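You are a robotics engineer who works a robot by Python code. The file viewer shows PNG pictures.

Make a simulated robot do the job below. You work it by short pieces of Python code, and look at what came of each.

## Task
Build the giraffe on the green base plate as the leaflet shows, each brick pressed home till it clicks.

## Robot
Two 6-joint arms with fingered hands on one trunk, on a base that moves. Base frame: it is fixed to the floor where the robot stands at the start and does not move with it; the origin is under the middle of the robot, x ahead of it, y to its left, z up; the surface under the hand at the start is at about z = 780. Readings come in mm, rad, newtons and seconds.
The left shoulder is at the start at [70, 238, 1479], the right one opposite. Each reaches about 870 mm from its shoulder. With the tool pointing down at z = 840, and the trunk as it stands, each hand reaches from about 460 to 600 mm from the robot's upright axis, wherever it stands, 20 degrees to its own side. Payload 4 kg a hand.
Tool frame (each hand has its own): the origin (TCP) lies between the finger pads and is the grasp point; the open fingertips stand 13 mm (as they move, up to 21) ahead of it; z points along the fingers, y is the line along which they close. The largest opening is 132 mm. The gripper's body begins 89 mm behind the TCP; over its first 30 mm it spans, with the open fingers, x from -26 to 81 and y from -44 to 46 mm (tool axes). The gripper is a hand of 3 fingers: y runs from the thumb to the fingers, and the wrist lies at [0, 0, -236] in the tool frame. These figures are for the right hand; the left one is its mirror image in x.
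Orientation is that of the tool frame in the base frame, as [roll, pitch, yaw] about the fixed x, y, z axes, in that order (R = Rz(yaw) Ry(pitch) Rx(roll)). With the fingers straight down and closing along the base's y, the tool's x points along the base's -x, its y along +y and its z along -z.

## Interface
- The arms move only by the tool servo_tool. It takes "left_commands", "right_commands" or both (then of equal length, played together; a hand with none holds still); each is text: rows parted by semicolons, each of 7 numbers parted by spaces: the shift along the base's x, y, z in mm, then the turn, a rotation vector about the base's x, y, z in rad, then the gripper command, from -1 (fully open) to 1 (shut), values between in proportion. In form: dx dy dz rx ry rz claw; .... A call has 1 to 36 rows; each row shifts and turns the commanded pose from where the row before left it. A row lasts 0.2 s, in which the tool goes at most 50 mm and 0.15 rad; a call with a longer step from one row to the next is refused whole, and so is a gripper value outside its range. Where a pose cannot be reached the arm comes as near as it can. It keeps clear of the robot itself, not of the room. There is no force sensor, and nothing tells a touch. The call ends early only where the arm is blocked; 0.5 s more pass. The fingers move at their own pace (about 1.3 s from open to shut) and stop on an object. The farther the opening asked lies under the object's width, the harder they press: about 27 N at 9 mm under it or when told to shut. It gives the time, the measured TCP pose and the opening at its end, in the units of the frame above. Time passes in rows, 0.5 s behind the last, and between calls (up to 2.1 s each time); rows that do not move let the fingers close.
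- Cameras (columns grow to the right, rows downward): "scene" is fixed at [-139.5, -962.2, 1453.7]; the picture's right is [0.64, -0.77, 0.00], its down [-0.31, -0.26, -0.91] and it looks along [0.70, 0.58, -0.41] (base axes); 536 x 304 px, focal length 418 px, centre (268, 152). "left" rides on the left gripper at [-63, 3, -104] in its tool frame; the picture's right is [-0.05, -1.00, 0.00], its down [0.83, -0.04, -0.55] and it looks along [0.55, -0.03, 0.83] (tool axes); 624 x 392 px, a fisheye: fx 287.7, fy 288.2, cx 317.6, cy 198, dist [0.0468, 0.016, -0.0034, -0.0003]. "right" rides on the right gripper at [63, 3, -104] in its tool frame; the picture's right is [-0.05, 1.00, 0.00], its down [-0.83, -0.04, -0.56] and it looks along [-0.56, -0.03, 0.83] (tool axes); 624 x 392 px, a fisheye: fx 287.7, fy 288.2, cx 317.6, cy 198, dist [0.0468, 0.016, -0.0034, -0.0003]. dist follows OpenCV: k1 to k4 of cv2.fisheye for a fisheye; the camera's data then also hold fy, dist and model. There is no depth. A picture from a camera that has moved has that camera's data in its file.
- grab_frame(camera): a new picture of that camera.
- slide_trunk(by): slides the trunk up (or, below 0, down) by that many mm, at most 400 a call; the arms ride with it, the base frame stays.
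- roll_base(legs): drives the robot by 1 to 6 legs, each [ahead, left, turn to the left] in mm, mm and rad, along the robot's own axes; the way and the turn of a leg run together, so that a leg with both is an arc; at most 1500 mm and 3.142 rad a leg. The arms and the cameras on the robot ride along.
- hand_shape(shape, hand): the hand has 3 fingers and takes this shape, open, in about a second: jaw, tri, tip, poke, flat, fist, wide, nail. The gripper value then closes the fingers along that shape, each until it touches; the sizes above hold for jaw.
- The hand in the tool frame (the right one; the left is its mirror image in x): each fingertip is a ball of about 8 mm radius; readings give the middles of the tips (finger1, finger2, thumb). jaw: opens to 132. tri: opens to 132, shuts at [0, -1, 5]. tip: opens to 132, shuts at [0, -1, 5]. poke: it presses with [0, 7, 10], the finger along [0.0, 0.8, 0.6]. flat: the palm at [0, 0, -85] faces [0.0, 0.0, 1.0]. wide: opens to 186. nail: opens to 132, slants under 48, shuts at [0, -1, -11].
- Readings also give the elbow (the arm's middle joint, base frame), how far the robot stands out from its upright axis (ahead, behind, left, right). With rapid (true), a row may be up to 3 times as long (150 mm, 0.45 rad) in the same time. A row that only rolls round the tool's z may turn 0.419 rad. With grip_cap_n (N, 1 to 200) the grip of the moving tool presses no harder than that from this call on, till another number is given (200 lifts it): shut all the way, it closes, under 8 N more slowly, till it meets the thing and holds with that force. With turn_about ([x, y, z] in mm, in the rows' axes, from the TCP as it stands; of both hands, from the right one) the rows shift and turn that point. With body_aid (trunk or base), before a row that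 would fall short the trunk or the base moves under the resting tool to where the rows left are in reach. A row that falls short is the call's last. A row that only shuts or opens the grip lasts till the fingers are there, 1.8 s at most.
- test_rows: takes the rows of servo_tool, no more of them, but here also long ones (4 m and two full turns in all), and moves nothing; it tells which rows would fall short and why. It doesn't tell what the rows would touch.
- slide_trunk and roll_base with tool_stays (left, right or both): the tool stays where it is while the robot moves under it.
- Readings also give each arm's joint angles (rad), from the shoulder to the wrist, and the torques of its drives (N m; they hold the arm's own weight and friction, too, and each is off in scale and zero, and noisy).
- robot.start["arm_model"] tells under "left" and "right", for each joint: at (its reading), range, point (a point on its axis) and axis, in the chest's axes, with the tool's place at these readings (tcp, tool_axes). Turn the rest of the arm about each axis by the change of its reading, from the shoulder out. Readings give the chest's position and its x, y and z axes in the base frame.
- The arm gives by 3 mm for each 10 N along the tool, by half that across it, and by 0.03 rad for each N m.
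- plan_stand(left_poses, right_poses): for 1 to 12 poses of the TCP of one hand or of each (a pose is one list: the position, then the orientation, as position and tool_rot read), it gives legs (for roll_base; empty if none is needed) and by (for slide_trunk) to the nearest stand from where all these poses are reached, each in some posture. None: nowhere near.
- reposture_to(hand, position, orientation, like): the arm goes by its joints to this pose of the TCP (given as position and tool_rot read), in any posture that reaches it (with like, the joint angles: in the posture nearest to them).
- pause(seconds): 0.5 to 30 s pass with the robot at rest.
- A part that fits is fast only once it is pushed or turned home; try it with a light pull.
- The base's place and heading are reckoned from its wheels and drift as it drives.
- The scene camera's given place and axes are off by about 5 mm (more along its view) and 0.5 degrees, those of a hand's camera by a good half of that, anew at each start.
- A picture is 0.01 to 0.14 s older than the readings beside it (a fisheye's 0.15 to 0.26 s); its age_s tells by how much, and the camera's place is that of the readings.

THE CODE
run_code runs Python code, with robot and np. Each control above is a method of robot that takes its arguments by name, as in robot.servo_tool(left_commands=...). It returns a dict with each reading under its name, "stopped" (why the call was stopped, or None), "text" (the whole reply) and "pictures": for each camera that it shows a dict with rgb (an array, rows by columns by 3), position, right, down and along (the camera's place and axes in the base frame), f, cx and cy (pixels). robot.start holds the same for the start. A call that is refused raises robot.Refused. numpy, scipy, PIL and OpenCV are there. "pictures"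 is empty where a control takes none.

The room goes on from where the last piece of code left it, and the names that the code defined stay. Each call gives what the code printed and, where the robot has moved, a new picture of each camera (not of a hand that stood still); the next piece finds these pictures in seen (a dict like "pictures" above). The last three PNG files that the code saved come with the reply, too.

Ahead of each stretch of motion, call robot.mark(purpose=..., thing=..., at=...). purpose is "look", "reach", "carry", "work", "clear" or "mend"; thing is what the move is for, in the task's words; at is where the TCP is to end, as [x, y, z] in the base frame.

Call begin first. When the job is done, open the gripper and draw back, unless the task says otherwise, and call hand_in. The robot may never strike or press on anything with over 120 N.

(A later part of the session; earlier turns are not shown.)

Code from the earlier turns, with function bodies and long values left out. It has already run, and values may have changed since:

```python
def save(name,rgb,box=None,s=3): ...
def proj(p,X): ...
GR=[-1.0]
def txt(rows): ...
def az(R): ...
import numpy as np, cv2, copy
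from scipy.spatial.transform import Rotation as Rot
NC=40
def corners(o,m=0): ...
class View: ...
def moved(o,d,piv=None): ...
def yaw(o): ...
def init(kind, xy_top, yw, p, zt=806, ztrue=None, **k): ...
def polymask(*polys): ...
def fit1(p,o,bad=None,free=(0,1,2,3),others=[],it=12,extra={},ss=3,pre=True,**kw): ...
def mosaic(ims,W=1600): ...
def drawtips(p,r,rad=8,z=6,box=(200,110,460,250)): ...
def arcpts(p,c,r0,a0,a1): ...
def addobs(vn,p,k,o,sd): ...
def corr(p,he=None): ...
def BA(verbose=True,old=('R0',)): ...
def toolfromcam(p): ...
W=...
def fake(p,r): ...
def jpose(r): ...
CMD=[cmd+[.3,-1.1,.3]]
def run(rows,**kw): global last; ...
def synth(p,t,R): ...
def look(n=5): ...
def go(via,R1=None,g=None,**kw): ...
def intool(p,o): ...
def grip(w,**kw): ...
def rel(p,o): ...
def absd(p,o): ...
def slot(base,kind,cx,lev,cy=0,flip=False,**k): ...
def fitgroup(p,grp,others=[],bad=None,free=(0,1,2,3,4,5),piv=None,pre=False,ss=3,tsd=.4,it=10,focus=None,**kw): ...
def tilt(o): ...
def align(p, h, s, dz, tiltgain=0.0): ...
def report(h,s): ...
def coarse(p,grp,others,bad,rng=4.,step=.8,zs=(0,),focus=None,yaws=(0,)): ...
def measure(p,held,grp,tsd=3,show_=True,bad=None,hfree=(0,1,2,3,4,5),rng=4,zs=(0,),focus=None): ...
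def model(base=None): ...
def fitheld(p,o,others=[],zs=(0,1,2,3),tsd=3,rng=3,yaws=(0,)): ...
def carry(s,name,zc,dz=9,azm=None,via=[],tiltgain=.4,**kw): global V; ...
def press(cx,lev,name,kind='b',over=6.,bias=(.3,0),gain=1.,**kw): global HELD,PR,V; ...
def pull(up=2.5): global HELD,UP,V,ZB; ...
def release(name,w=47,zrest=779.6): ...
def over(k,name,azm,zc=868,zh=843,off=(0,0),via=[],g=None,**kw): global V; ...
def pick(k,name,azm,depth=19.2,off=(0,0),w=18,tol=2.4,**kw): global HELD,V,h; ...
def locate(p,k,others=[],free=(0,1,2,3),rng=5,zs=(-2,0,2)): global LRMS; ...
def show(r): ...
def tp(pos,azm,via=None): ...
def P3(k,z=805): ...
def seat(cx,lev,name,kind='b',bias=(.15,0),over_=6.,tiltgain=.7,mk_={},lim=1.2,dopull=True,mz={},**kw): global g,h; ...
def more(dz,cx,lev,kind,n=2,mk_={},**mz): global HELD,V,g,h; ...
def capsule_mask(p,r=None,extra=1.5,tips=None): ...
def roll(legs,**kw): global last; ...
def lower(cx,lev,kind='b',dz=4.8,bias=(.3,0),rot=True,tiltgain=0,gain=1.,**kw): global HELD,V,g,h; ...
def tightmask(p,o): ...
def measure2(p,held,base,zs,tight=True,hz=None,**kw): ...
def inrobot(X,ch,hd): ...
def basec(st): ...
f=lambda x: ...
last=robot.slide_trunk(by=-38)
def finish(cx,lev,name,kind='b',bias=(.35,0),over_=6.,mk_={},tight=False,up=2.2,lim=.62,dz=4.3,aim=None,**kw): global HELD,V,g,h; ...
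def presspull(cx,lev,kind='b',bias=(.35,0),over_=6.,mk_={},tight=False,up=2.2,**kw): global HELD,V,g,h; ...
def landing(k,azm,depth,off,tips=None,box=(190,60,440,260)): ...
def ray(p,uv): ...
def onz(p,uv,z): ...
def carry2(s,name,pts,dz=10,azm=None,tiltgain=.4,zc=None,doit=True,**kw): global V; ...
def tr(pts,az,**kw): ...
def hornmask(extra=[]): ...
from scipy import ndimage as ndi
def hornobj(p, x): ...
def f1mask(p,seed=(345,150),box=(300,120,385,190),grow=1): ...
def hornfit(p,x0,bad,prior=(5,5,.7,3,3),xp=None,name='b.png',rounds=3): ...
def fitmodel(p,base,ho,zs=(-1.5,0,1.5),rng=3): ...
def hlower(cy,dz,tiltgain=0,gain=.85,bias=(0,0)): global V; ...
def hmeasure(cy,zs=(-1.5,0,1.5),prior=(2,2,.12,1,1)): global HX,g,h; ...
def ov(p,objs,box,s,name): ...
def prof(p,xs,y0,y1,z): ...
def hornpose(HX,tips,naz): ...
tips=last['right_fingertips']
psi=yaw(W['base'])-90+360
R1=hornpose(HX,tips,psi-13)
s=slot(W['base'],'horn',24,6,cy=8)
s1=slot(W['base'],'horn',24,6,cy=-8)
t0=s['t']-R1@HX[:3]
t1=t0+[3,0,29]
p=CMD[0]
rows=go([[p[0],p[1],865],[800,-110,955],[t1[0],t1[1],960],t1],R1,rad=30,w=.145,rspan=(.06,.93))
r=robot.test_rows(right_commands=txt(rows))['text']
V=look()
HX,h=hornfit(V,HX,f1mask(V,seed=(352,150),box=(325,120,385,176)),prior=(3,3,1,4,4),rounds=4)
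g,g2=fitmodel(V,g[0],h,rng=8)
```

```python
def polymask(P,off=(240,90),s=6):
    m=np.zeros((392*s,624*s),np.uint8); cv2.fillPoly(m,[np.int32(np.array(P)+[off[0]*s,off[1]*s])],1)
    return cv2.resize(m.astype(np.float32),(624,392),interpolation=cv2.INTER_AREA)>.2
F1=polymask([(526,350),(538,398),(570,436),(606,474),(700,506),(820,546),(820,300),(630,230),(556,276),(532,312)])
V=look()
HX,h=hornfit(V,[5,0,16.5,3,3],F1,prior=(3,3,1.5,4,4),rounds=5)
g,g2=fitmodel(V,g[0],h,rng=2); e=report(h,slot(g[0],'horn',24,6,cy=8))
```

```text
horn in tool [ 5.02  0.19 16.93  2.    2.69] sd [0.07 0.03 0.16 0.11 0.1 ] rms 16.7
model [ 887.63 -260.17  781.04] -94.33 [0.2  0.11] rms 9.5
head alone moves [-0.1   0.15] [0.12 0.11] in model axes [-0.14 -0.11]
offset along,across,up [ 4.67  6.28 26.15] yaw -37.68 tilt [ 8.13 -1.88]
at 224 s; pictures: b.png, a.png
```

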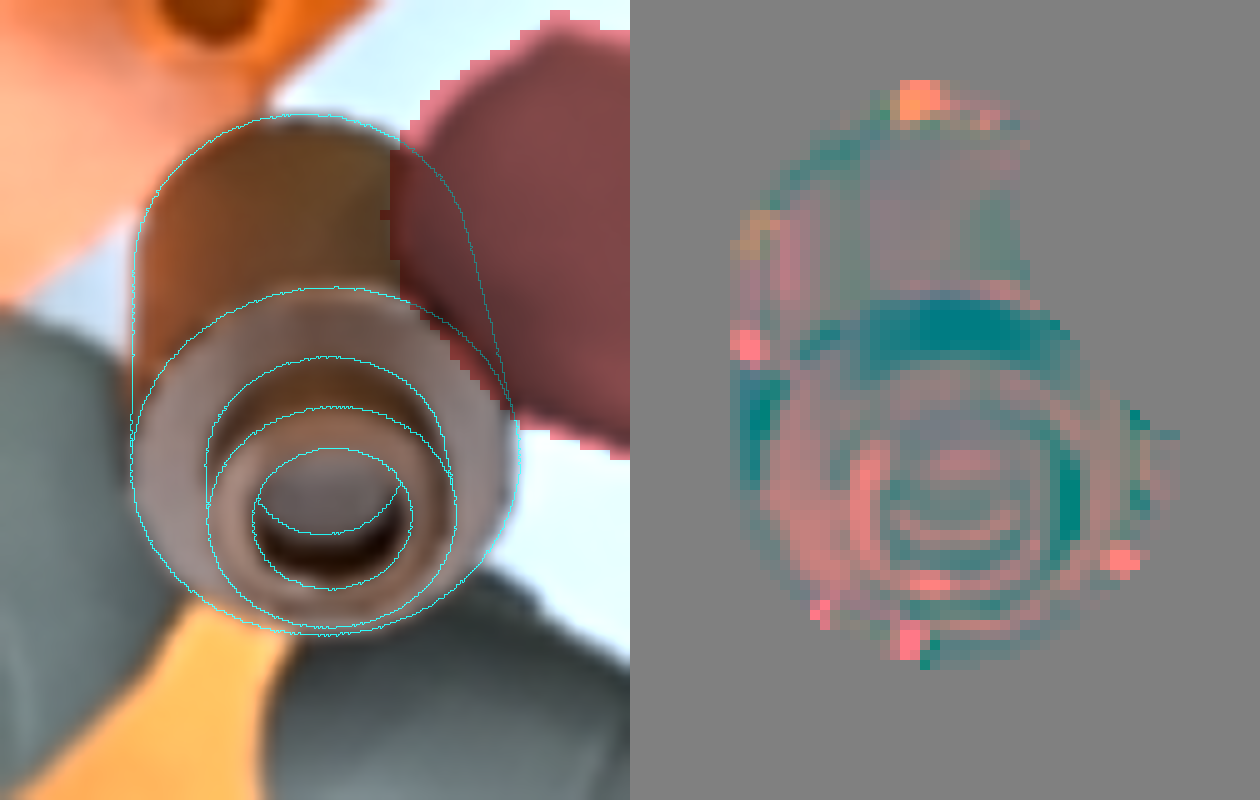

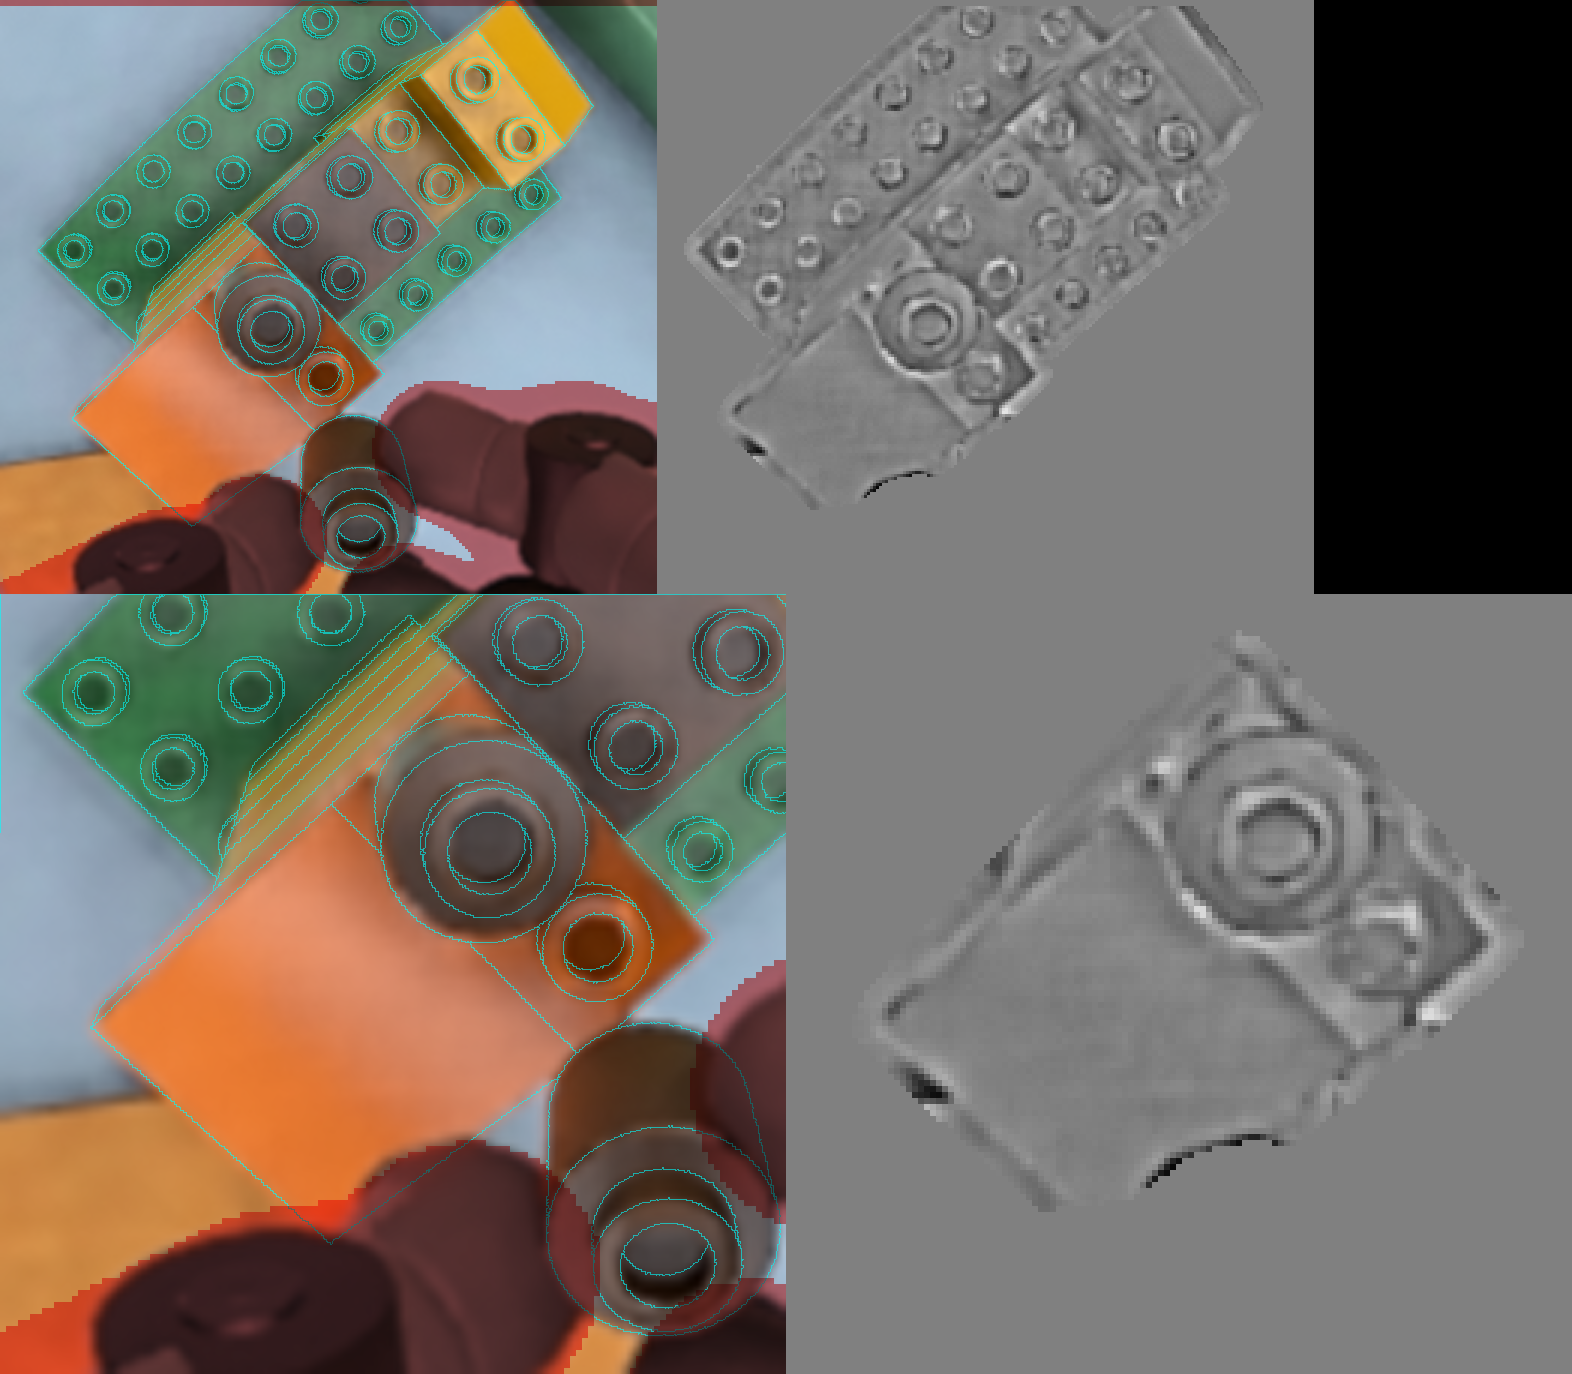

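```python
tips=last['right_fingertips']; psi=yaw(g[0])-90+360
R1=hornpose(HX-[0,0,0,.4,.2],tips,psi-11); s=slot(g[0],'horn',24,6,cy=8+2.4); s1=slot(g[0],'horn',24,6,cy=-8); s0=slot(g[0],'horn',24,6,cy=8)
for c in tips: X=s0['t']+R1@(np.array(c)-HX[:3]); print('ball',X-s0['t'],'to horn 1 axis %.1f'%np.linalg.norm((X-s1['t'])[:2]))
t1=s['t']+[0,0,12.5]-R1@HX[:3]
rows=go([t1+[0,0,11],t1],R1,v=6,w=.06,rad=4,rspan=(0,.5)); print(len(rows),CMD[0],t1)
r=robot.test_rows(right_commands=txt(rows))['text']; print(r[:40])
def hmeasure2(zs=(-1.5,0,1.5),prior=(2,2,.15,1.5,1.5),rng=3):
    global HX,h,g,g2
    s1=slot(g[0],'horn',24,6,cy=-8); g,g2=fitmodel(V,g[0],hornobj(V,HX),zs=zs,rng=rng); s1=slot(g[0],'horn',24,6,cy=-8)
    v=View(V,[s1,hornobj(V,HX)],ray,proj,ss=1); L=v.labels([s1,hornobj(V,HX)]); m=np.zeros((392,624),bool); m[v.y0:v.y1,v.x0:v.x1]=(L>0)&(L<=NC)
    HX,h=hornfit(V,HX,F1|ndi.binary_dilation(m,iterations=3),prior=prior)
    report(h,slot(g2[0],'horn',24,6,cy=8)); return report(h,slot(g[0],'horn',24,6,cy=8))
if r.startswith('every row is in reach'):
    robot.mark(purpose='carry',thing='second brown horn',at=t1.tolist()); run(rows+[[0]*6+[GR[0]]]); V=look(); e=hmeasure2()
```

```text
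ball [ 2.74 13.19 12.55] to horn 1 axis 22.2
ball [17.09 -6.68 13.63] to horn 1 axis 34.0
ball [ -4.64 -13.76  12.41] to horn 1 axis 18.8
7 [ 903.07 -296.3   944.88] [ 900.17 -288.94  931.92]
every row is in reach
right fingertips a
t 226.2 pos [ 899.7 -288.6  931. ] az 139.52 open 8.3 stop None chest z 1442.8 tq [4.86, 16.5, 0.11, 2.31, 0.11, 0.11] tips [[11.9, 12.5, 5.1], [-11.9, 6.9, 3.1], [-0.1, -12.7, 3.8]]
   cmd [ 900.17 -288.94  931.92] meas-cmd [-0.47  0.34 -0.92]
model [ 887.51 -259.53  780.79] -94.47 [0.   0.18] rms 9.0
head alone moves [0.01 0.13] [0.08 0.07] in model axes [-0.13 -0.  ]
horn in tool [ 5.67  0.28 16.75  0.53  2.44] sd [0.07 0.03 0.11 0.15 0.11] rms 15.6
offset along,across,up [ 0.47  2.59 12.89] yaw -36.05 tilt [0.84 0.82]
offset along,across,up [ 0.34  2.58 12.9 ] yaw -36.05 tilt [0.84 0.82]
at 226 s; pictures: scene, right, a.png, b.png
```

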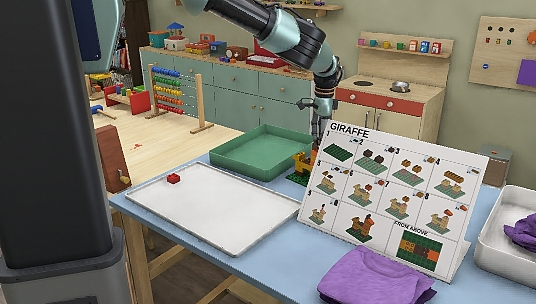

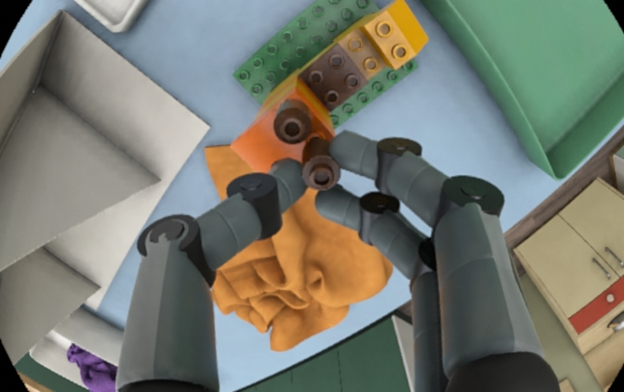

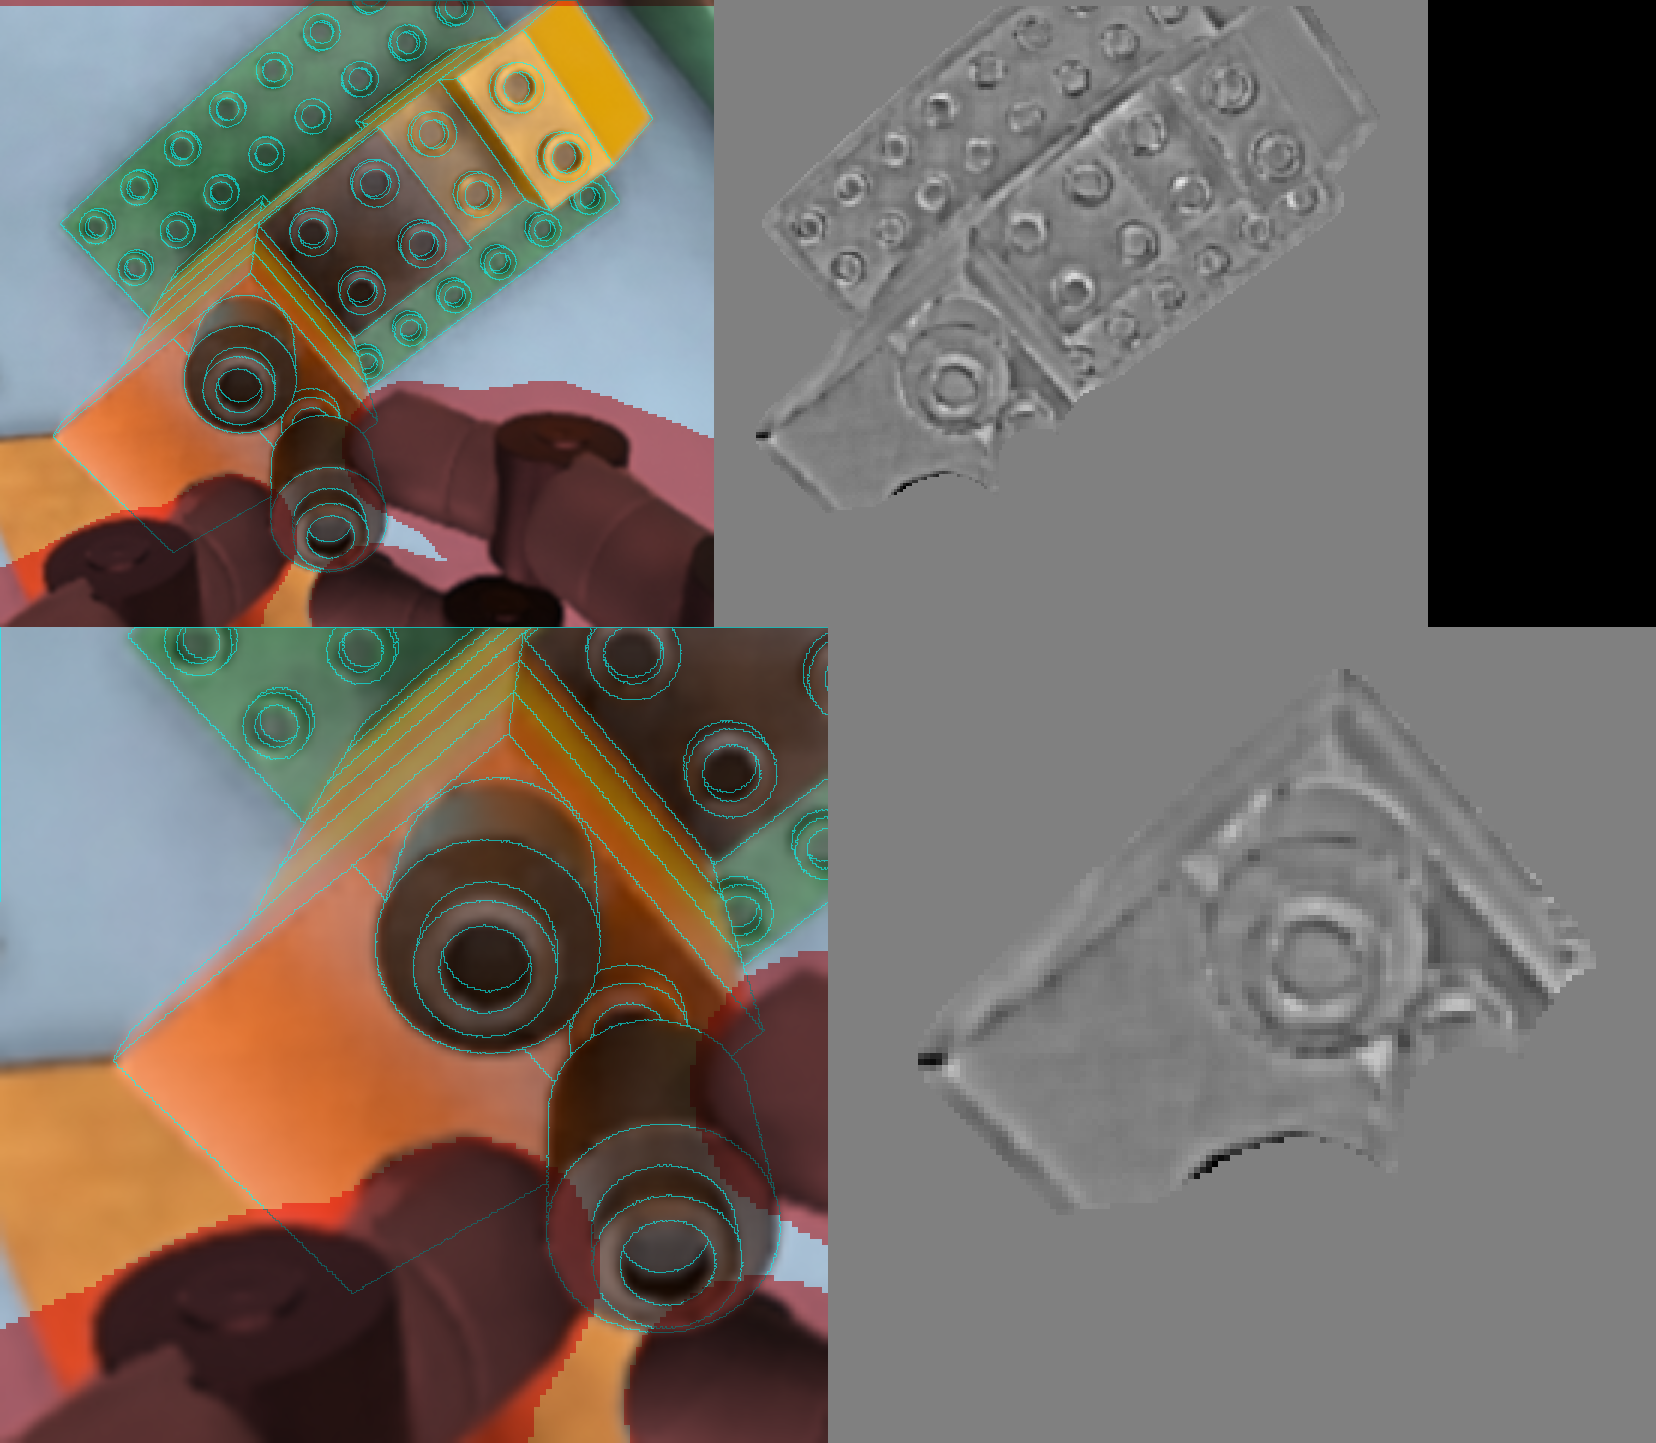

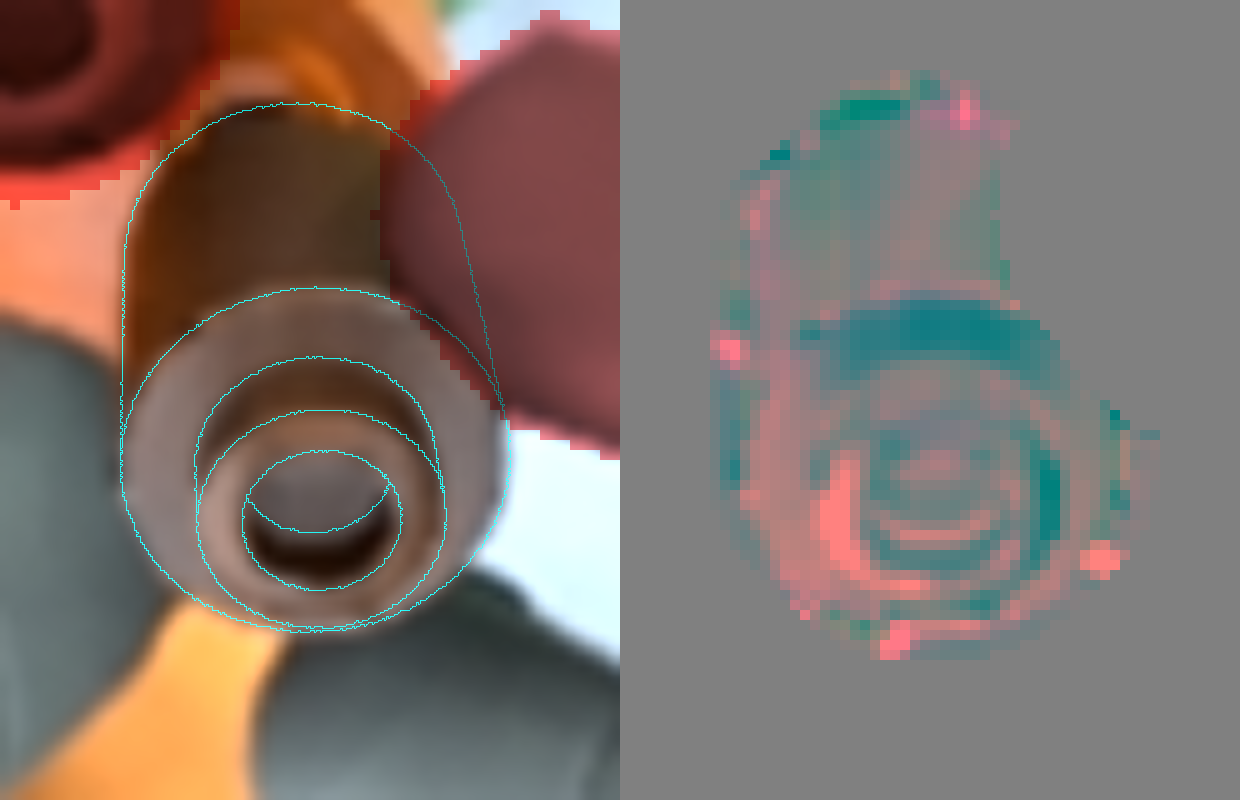

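```python
HXF=np.array([5.05,.2,16.9,1.9,2.65]); HX=HXF.copy(); h=hornobj(V,HX); s=slot(g[0],'horn',24,6,cy=8); e=report(h,s)
d=s['t']-h['t']+s['R']@[0,.25,0]; c=GR[0]
robot.mark(purpose='carry',thing='second brown horn',at=(CMD[0]+[d[0],d[1],-7]).tolist())
run([[d[0]*.6,d[1]*.6,-.5,0,0,0,c],[d[0]*.4,d[1]*.4,-1.3,0,0,0,c],[0,0,-2.6,0,0,0,c],[0,0,-2.6,0,0,0,c],[0]*6+[c]]); V=look()
e=hmeasure2(prior=(2,2,.02,.02,.02))
```

```text
offset along,across,up [ 0.76  3.04 12.72] yaw -36.07 tilt [-0.13 -0.16]
t 227.3 pos [ 898.3 -288.7  924.4] az 139.52 open 8.3 stop None chest z 1442.8 tq [5.29, 15.71, 0.08, 2.25, 0.06, 0.01] tips [[11.9, 12.5, 5.1], [-11.9, 6.9, 3.1], [-0.1, -12.7, 3.8]]
   cmd [ 897.45 -288.    924.92] meas-cmd [ 0.85 -0.7  -0.52]
model [ 888.47 -259.72  779.28] -94.50 [0.04 0.12] rms 9.3
head alone moves [-0.09  0.34] [0.09 0.09] in model axes [-0.33 -0.11]
horn in tool [ 5.11  0.2  16.9   1.9   2.65] sd [0.02 0.02 0.02 0.02 0.02] rms 16.9
offset along,across,up [ 0.05 -0.74  7.27] yaw -36.09 tilt [-0.15 -0.21]
offset along,across,up [-0.28 -0.85  7.27] yaw -36.09 tilt [-0.15 -0.21]
at 227 s; pictures: scene, right, a.png, b.png
```

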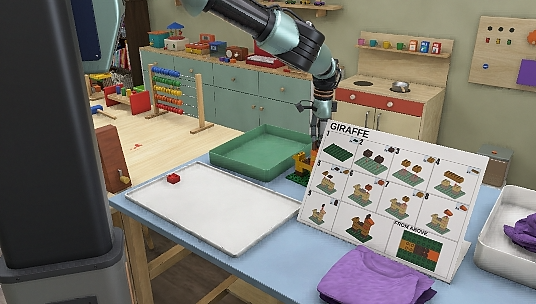

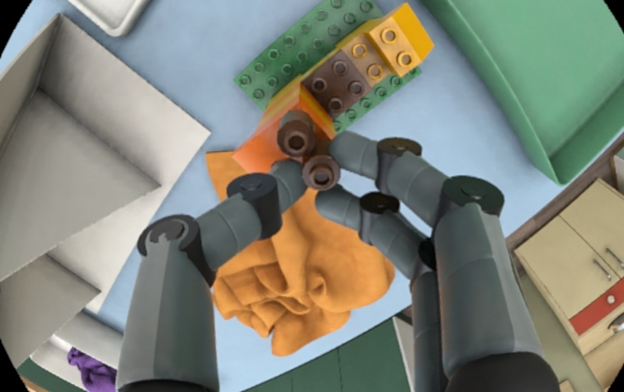

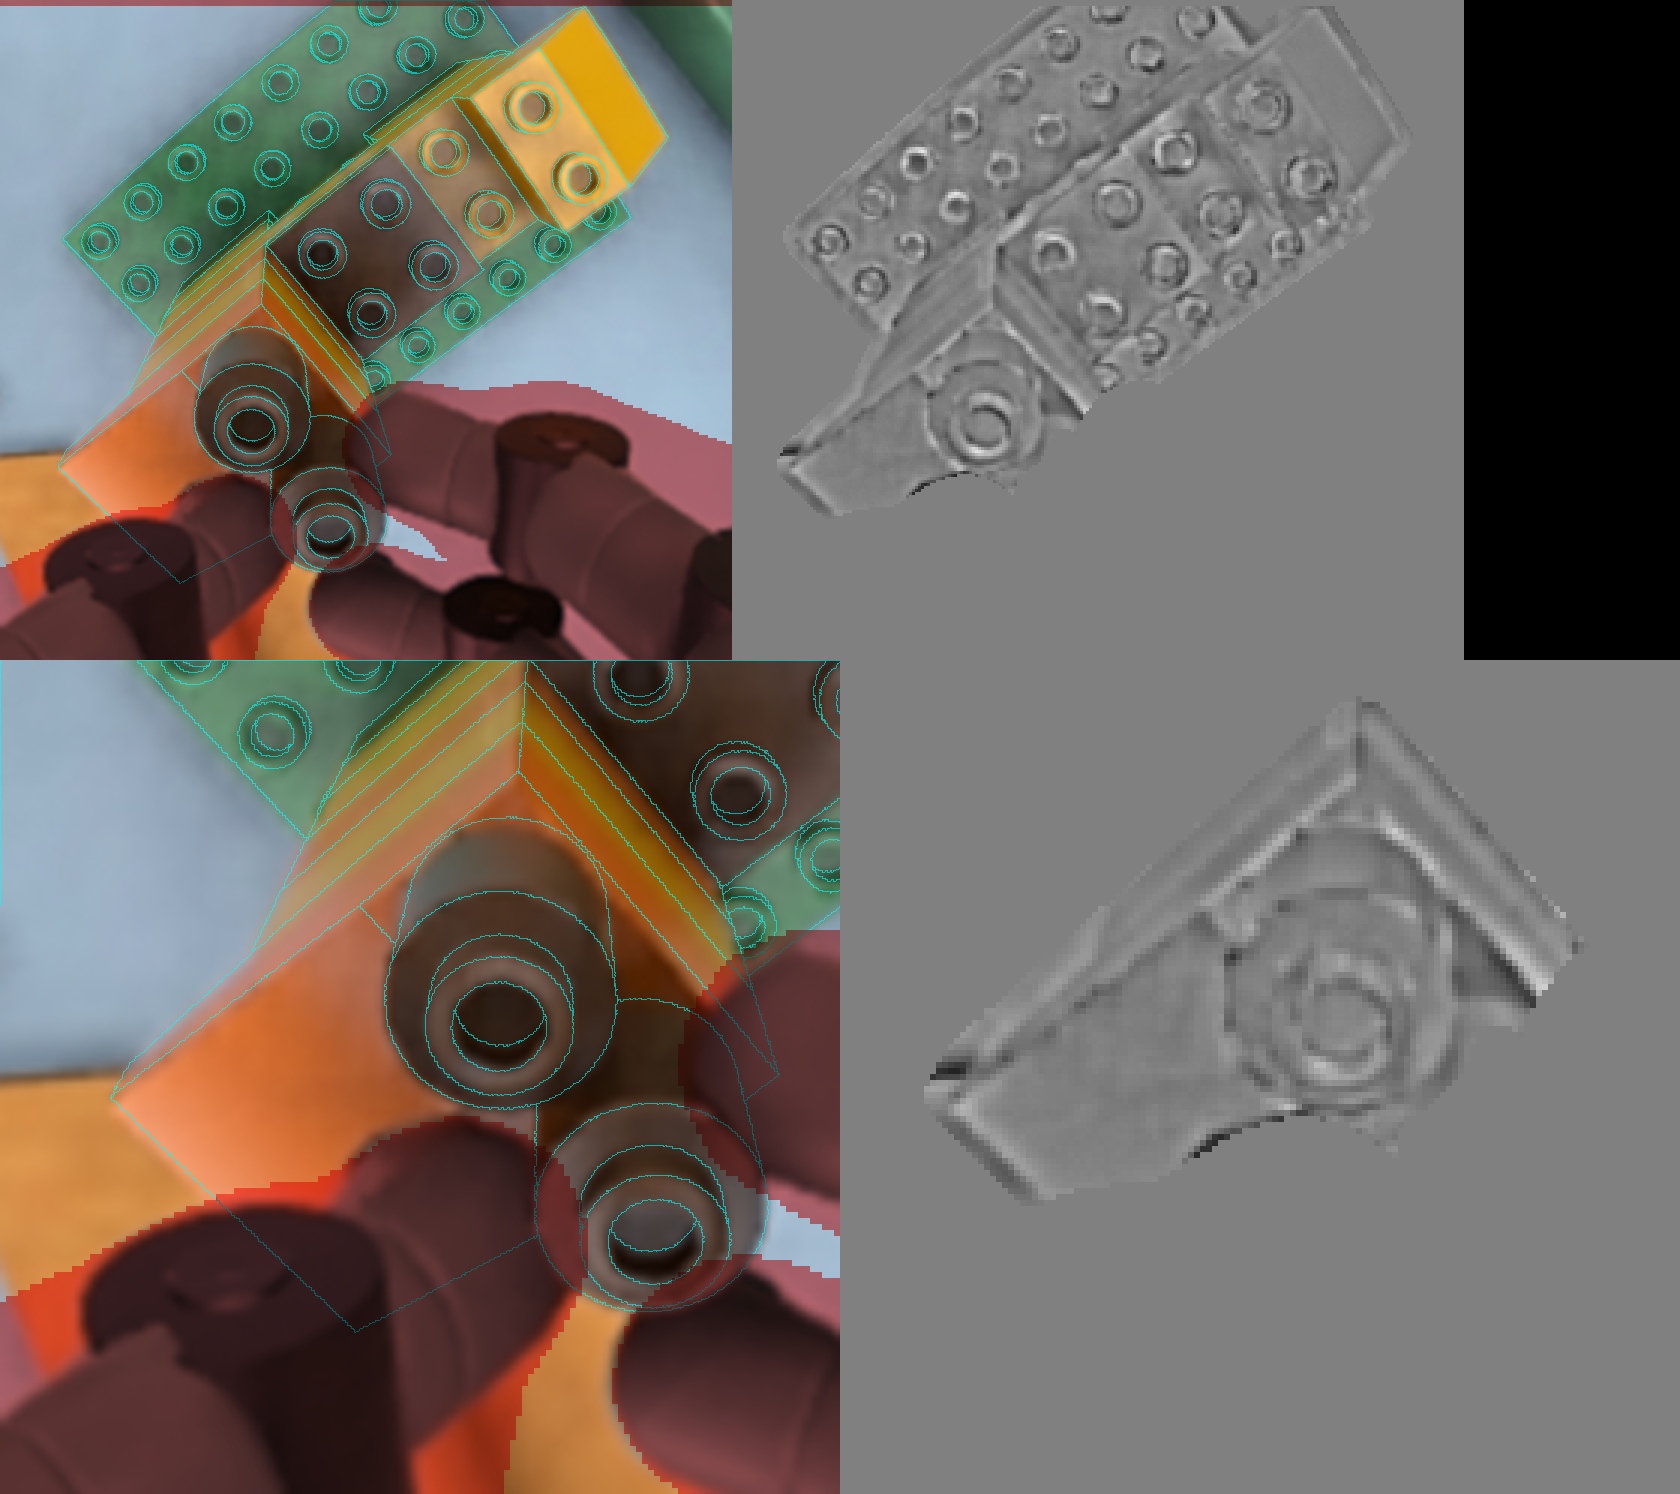

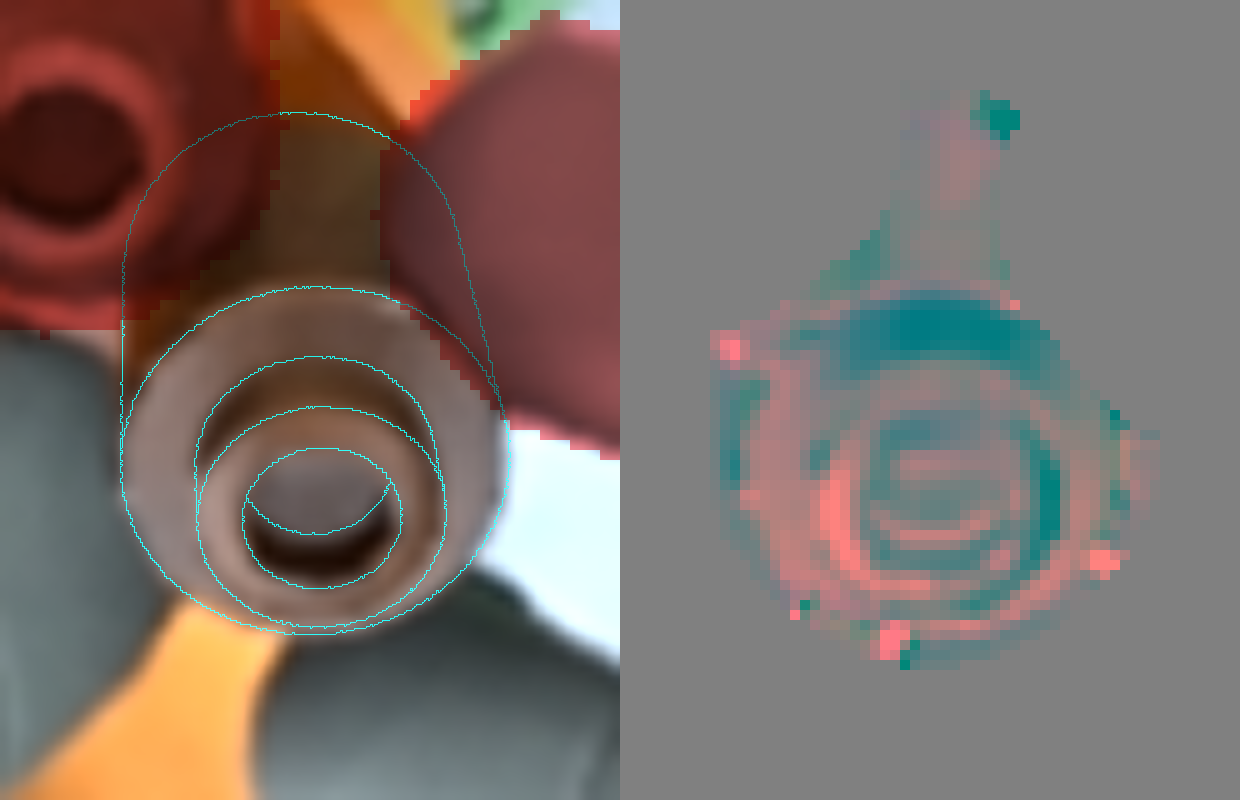

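```python
c=GR[0]; run([[.35,0,-1.3,0,0,0,c],[0,0,-1.2,0,0,0,c],[0]*6+[c]]); V=look(); e=hmeasure2(prior=(2,2,.02,.02,.02))
```

```text
t 228.0 pos [ 897.9 -287.4  923.9] az 139.52 open 8.4 stop None chest z 1441.5 tq [5.5, 14.56, 0.18, 1.78, 0.01, 0.06] tips [[11.9, 12.5, 5.1], [-11.9, 6.9, 3.1], [-0.1, -12.7, 3.8]]
   cmd [ 897.8  -288.    922.42] meas-cmd [0.1  0.6  1.48]
model [ 888.58 -260.86  779.33] -94.60 [0.1  0.12] rms 9.1
head alone moves [-0.15  0.47] [0.1 0.1] in model axes [-0.45 -0.19]
horn in tool [ 5.06  0.13 16.89  1.9   2.65] sd [0.02 0.02 0.02 0.02 0.02] rms 16.2
offset along,across,up [-0.89 -0.61  4.73] yaw -36.02 tilt [-0.15 -0.25]
offset along,across,up [-1.35 -0.8   4.73] yaw -36.02 tilt [-0.15 -0.25]
at 228 s; pictures: scene, a.png, b.png
```

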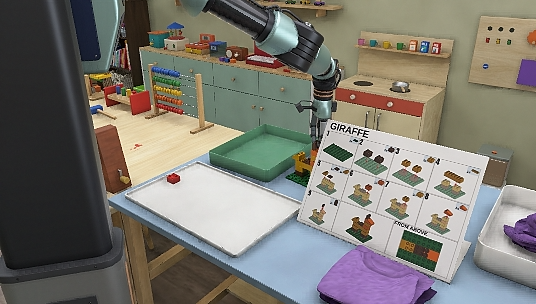

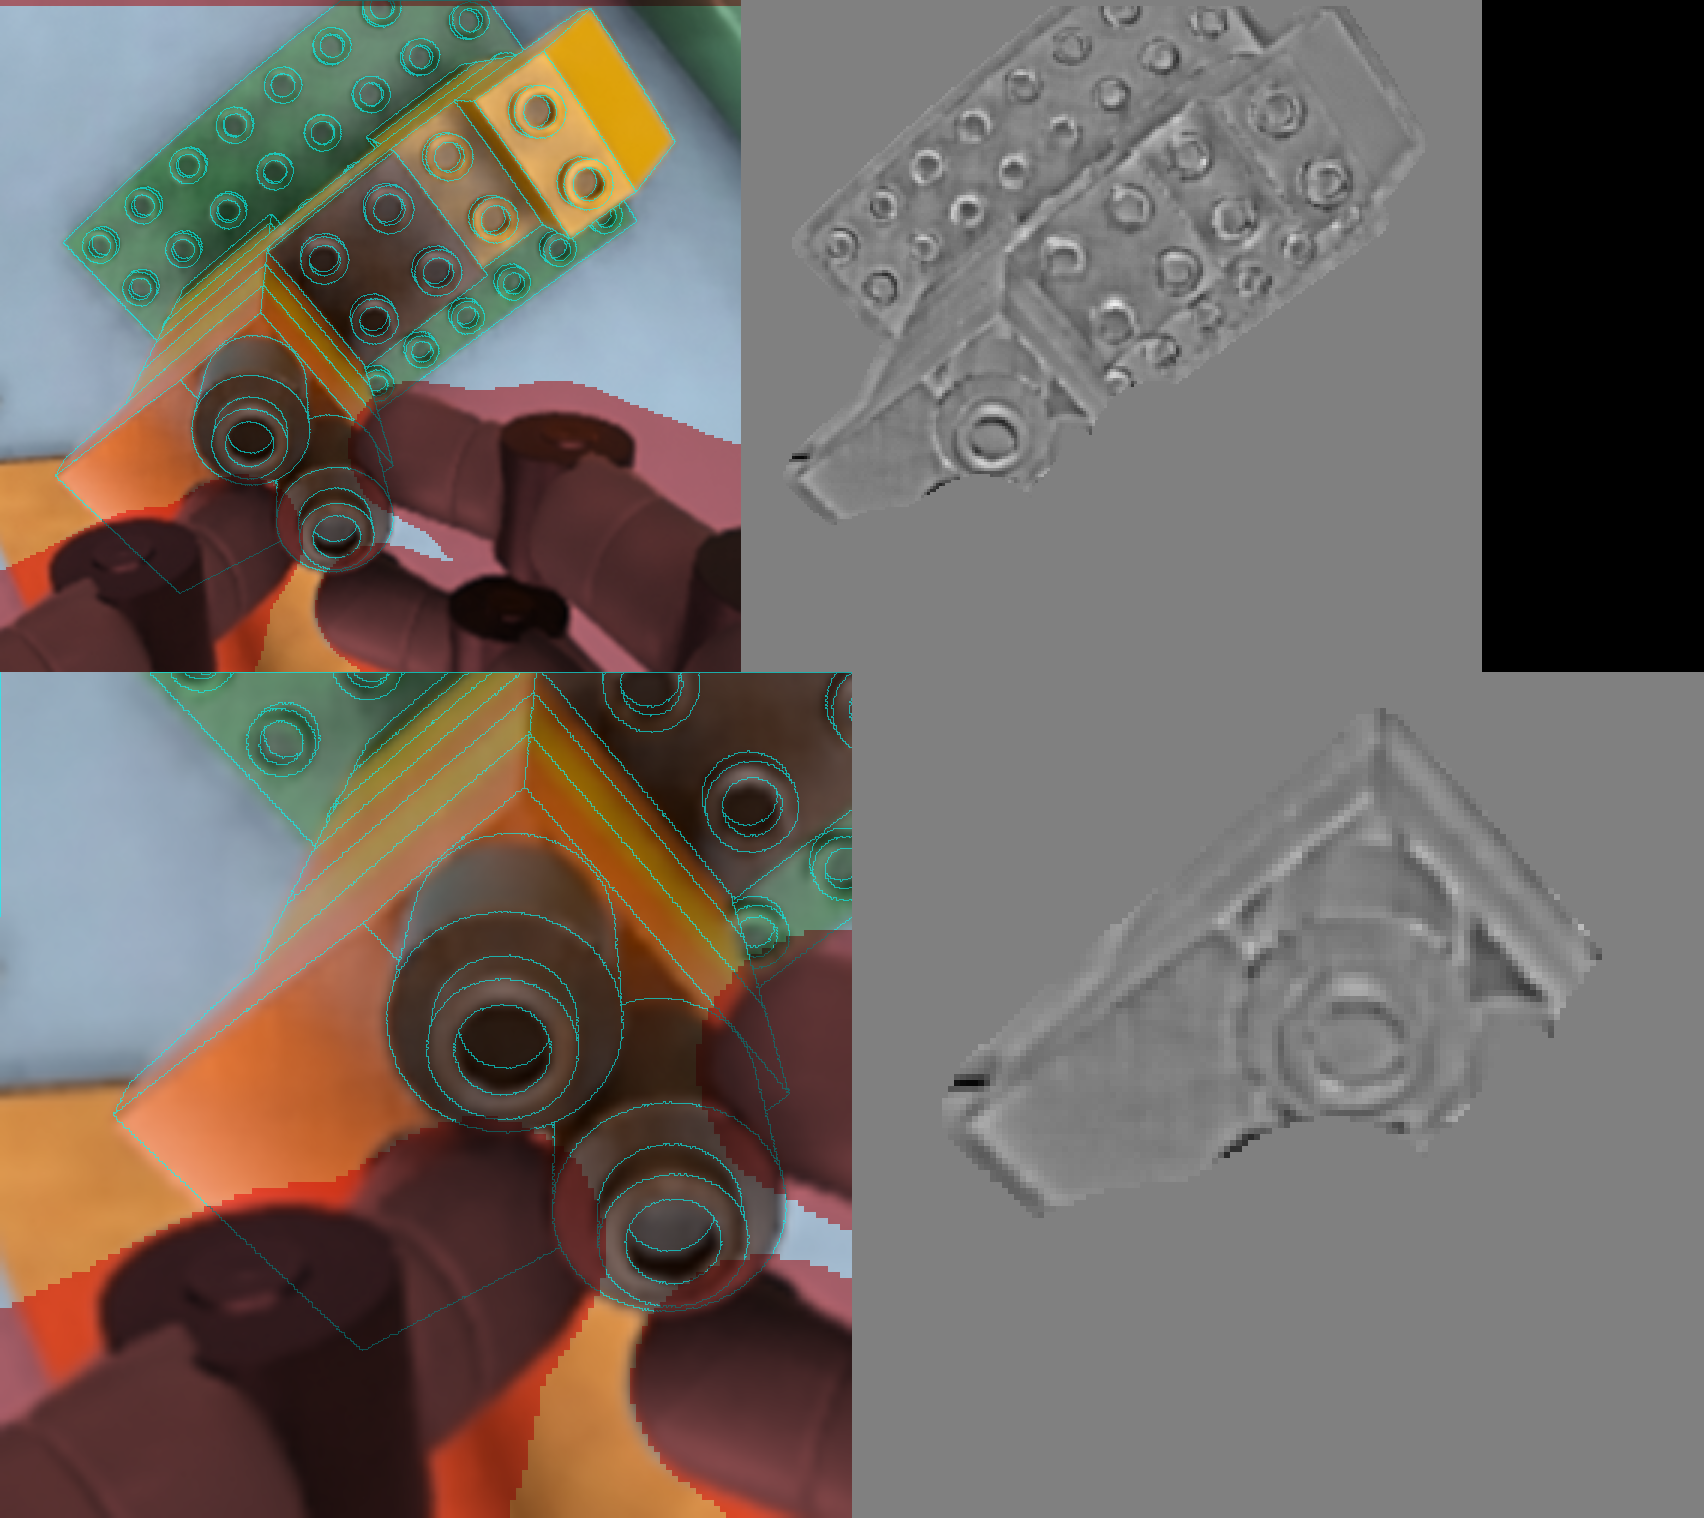

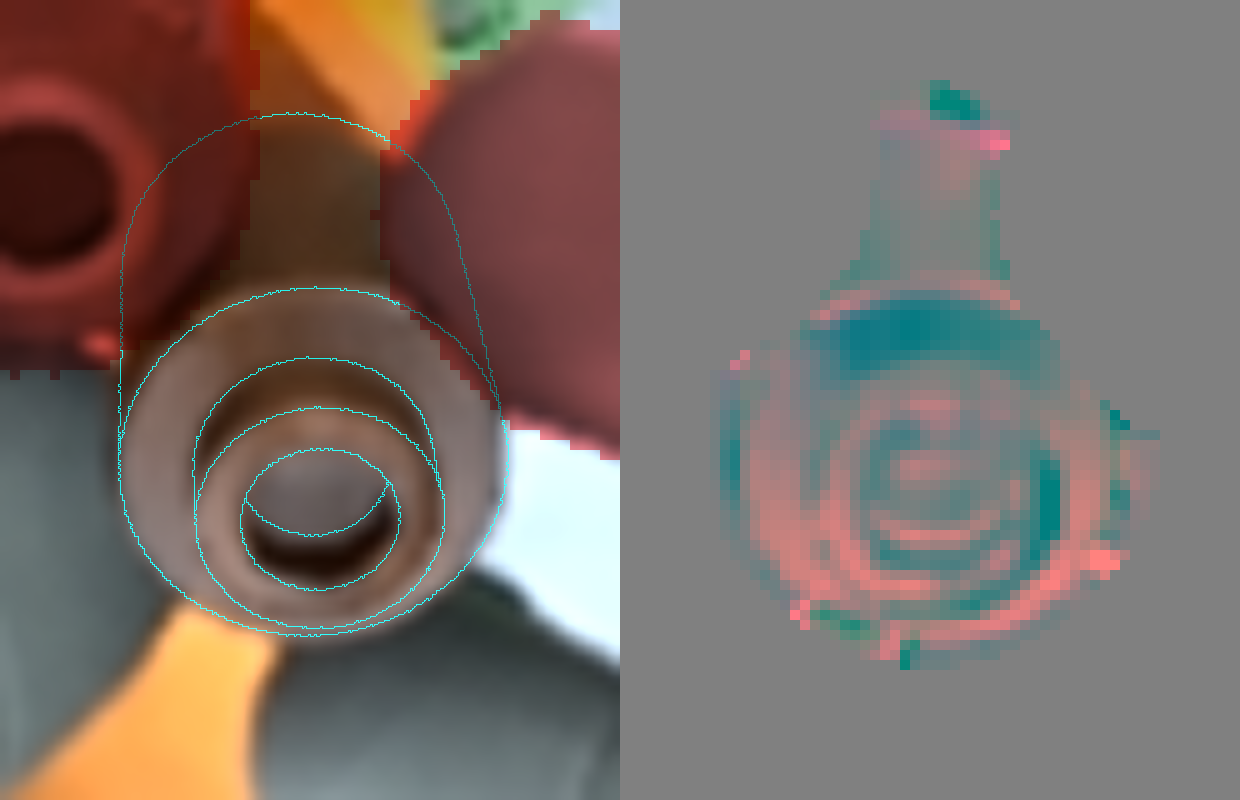

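```python
c=GR[0]; run([[.3,-.6,.6,0,0,0,c],[.3,-.6,0,0,0,0,c],[0]*6+[c]]); V=look(); e=hmeasure2(prior=(2,2,.02,.02,.02))
```

```text
t 229.1 pos [ 898.2 -288.1  923. ] az 139.52 open 7.8 stop None chest z 1441.4 tq [5.5, 15.24, 0.15, 2.29, 0.01, 0.02] tips [[11.9, 12.3, 4.7], [-11.3, 7.4, 3.5], [0.0, -14.1, 3.7]]
   cmd [ 898.4  -289.2   923.02] meas-cmd [-0.2   1.1  -0.02]
model [ 888.2  -260.93  780.38] -94.70 [0.05 0.19] rms 9.0
head alone moves [-0.2   0.46] [0.1 0.1] in model axes [-0.44 -0.24]
horn in tool [ 4.92  0.24 16.9   1.9   2.65] sd [0.02 0.02 0.02 0.02 0.02] rms 15.0
offset along,across,up [0.25 0.87 4.24] yaw -35.89 tilt [-0.1  -0.21]
offset along,across,up [-0.19  0.63  4.24] yaw -35.89 tilt [-0.1  -0.21]
at 229 s; pictures: scene, a.png, b.png
```

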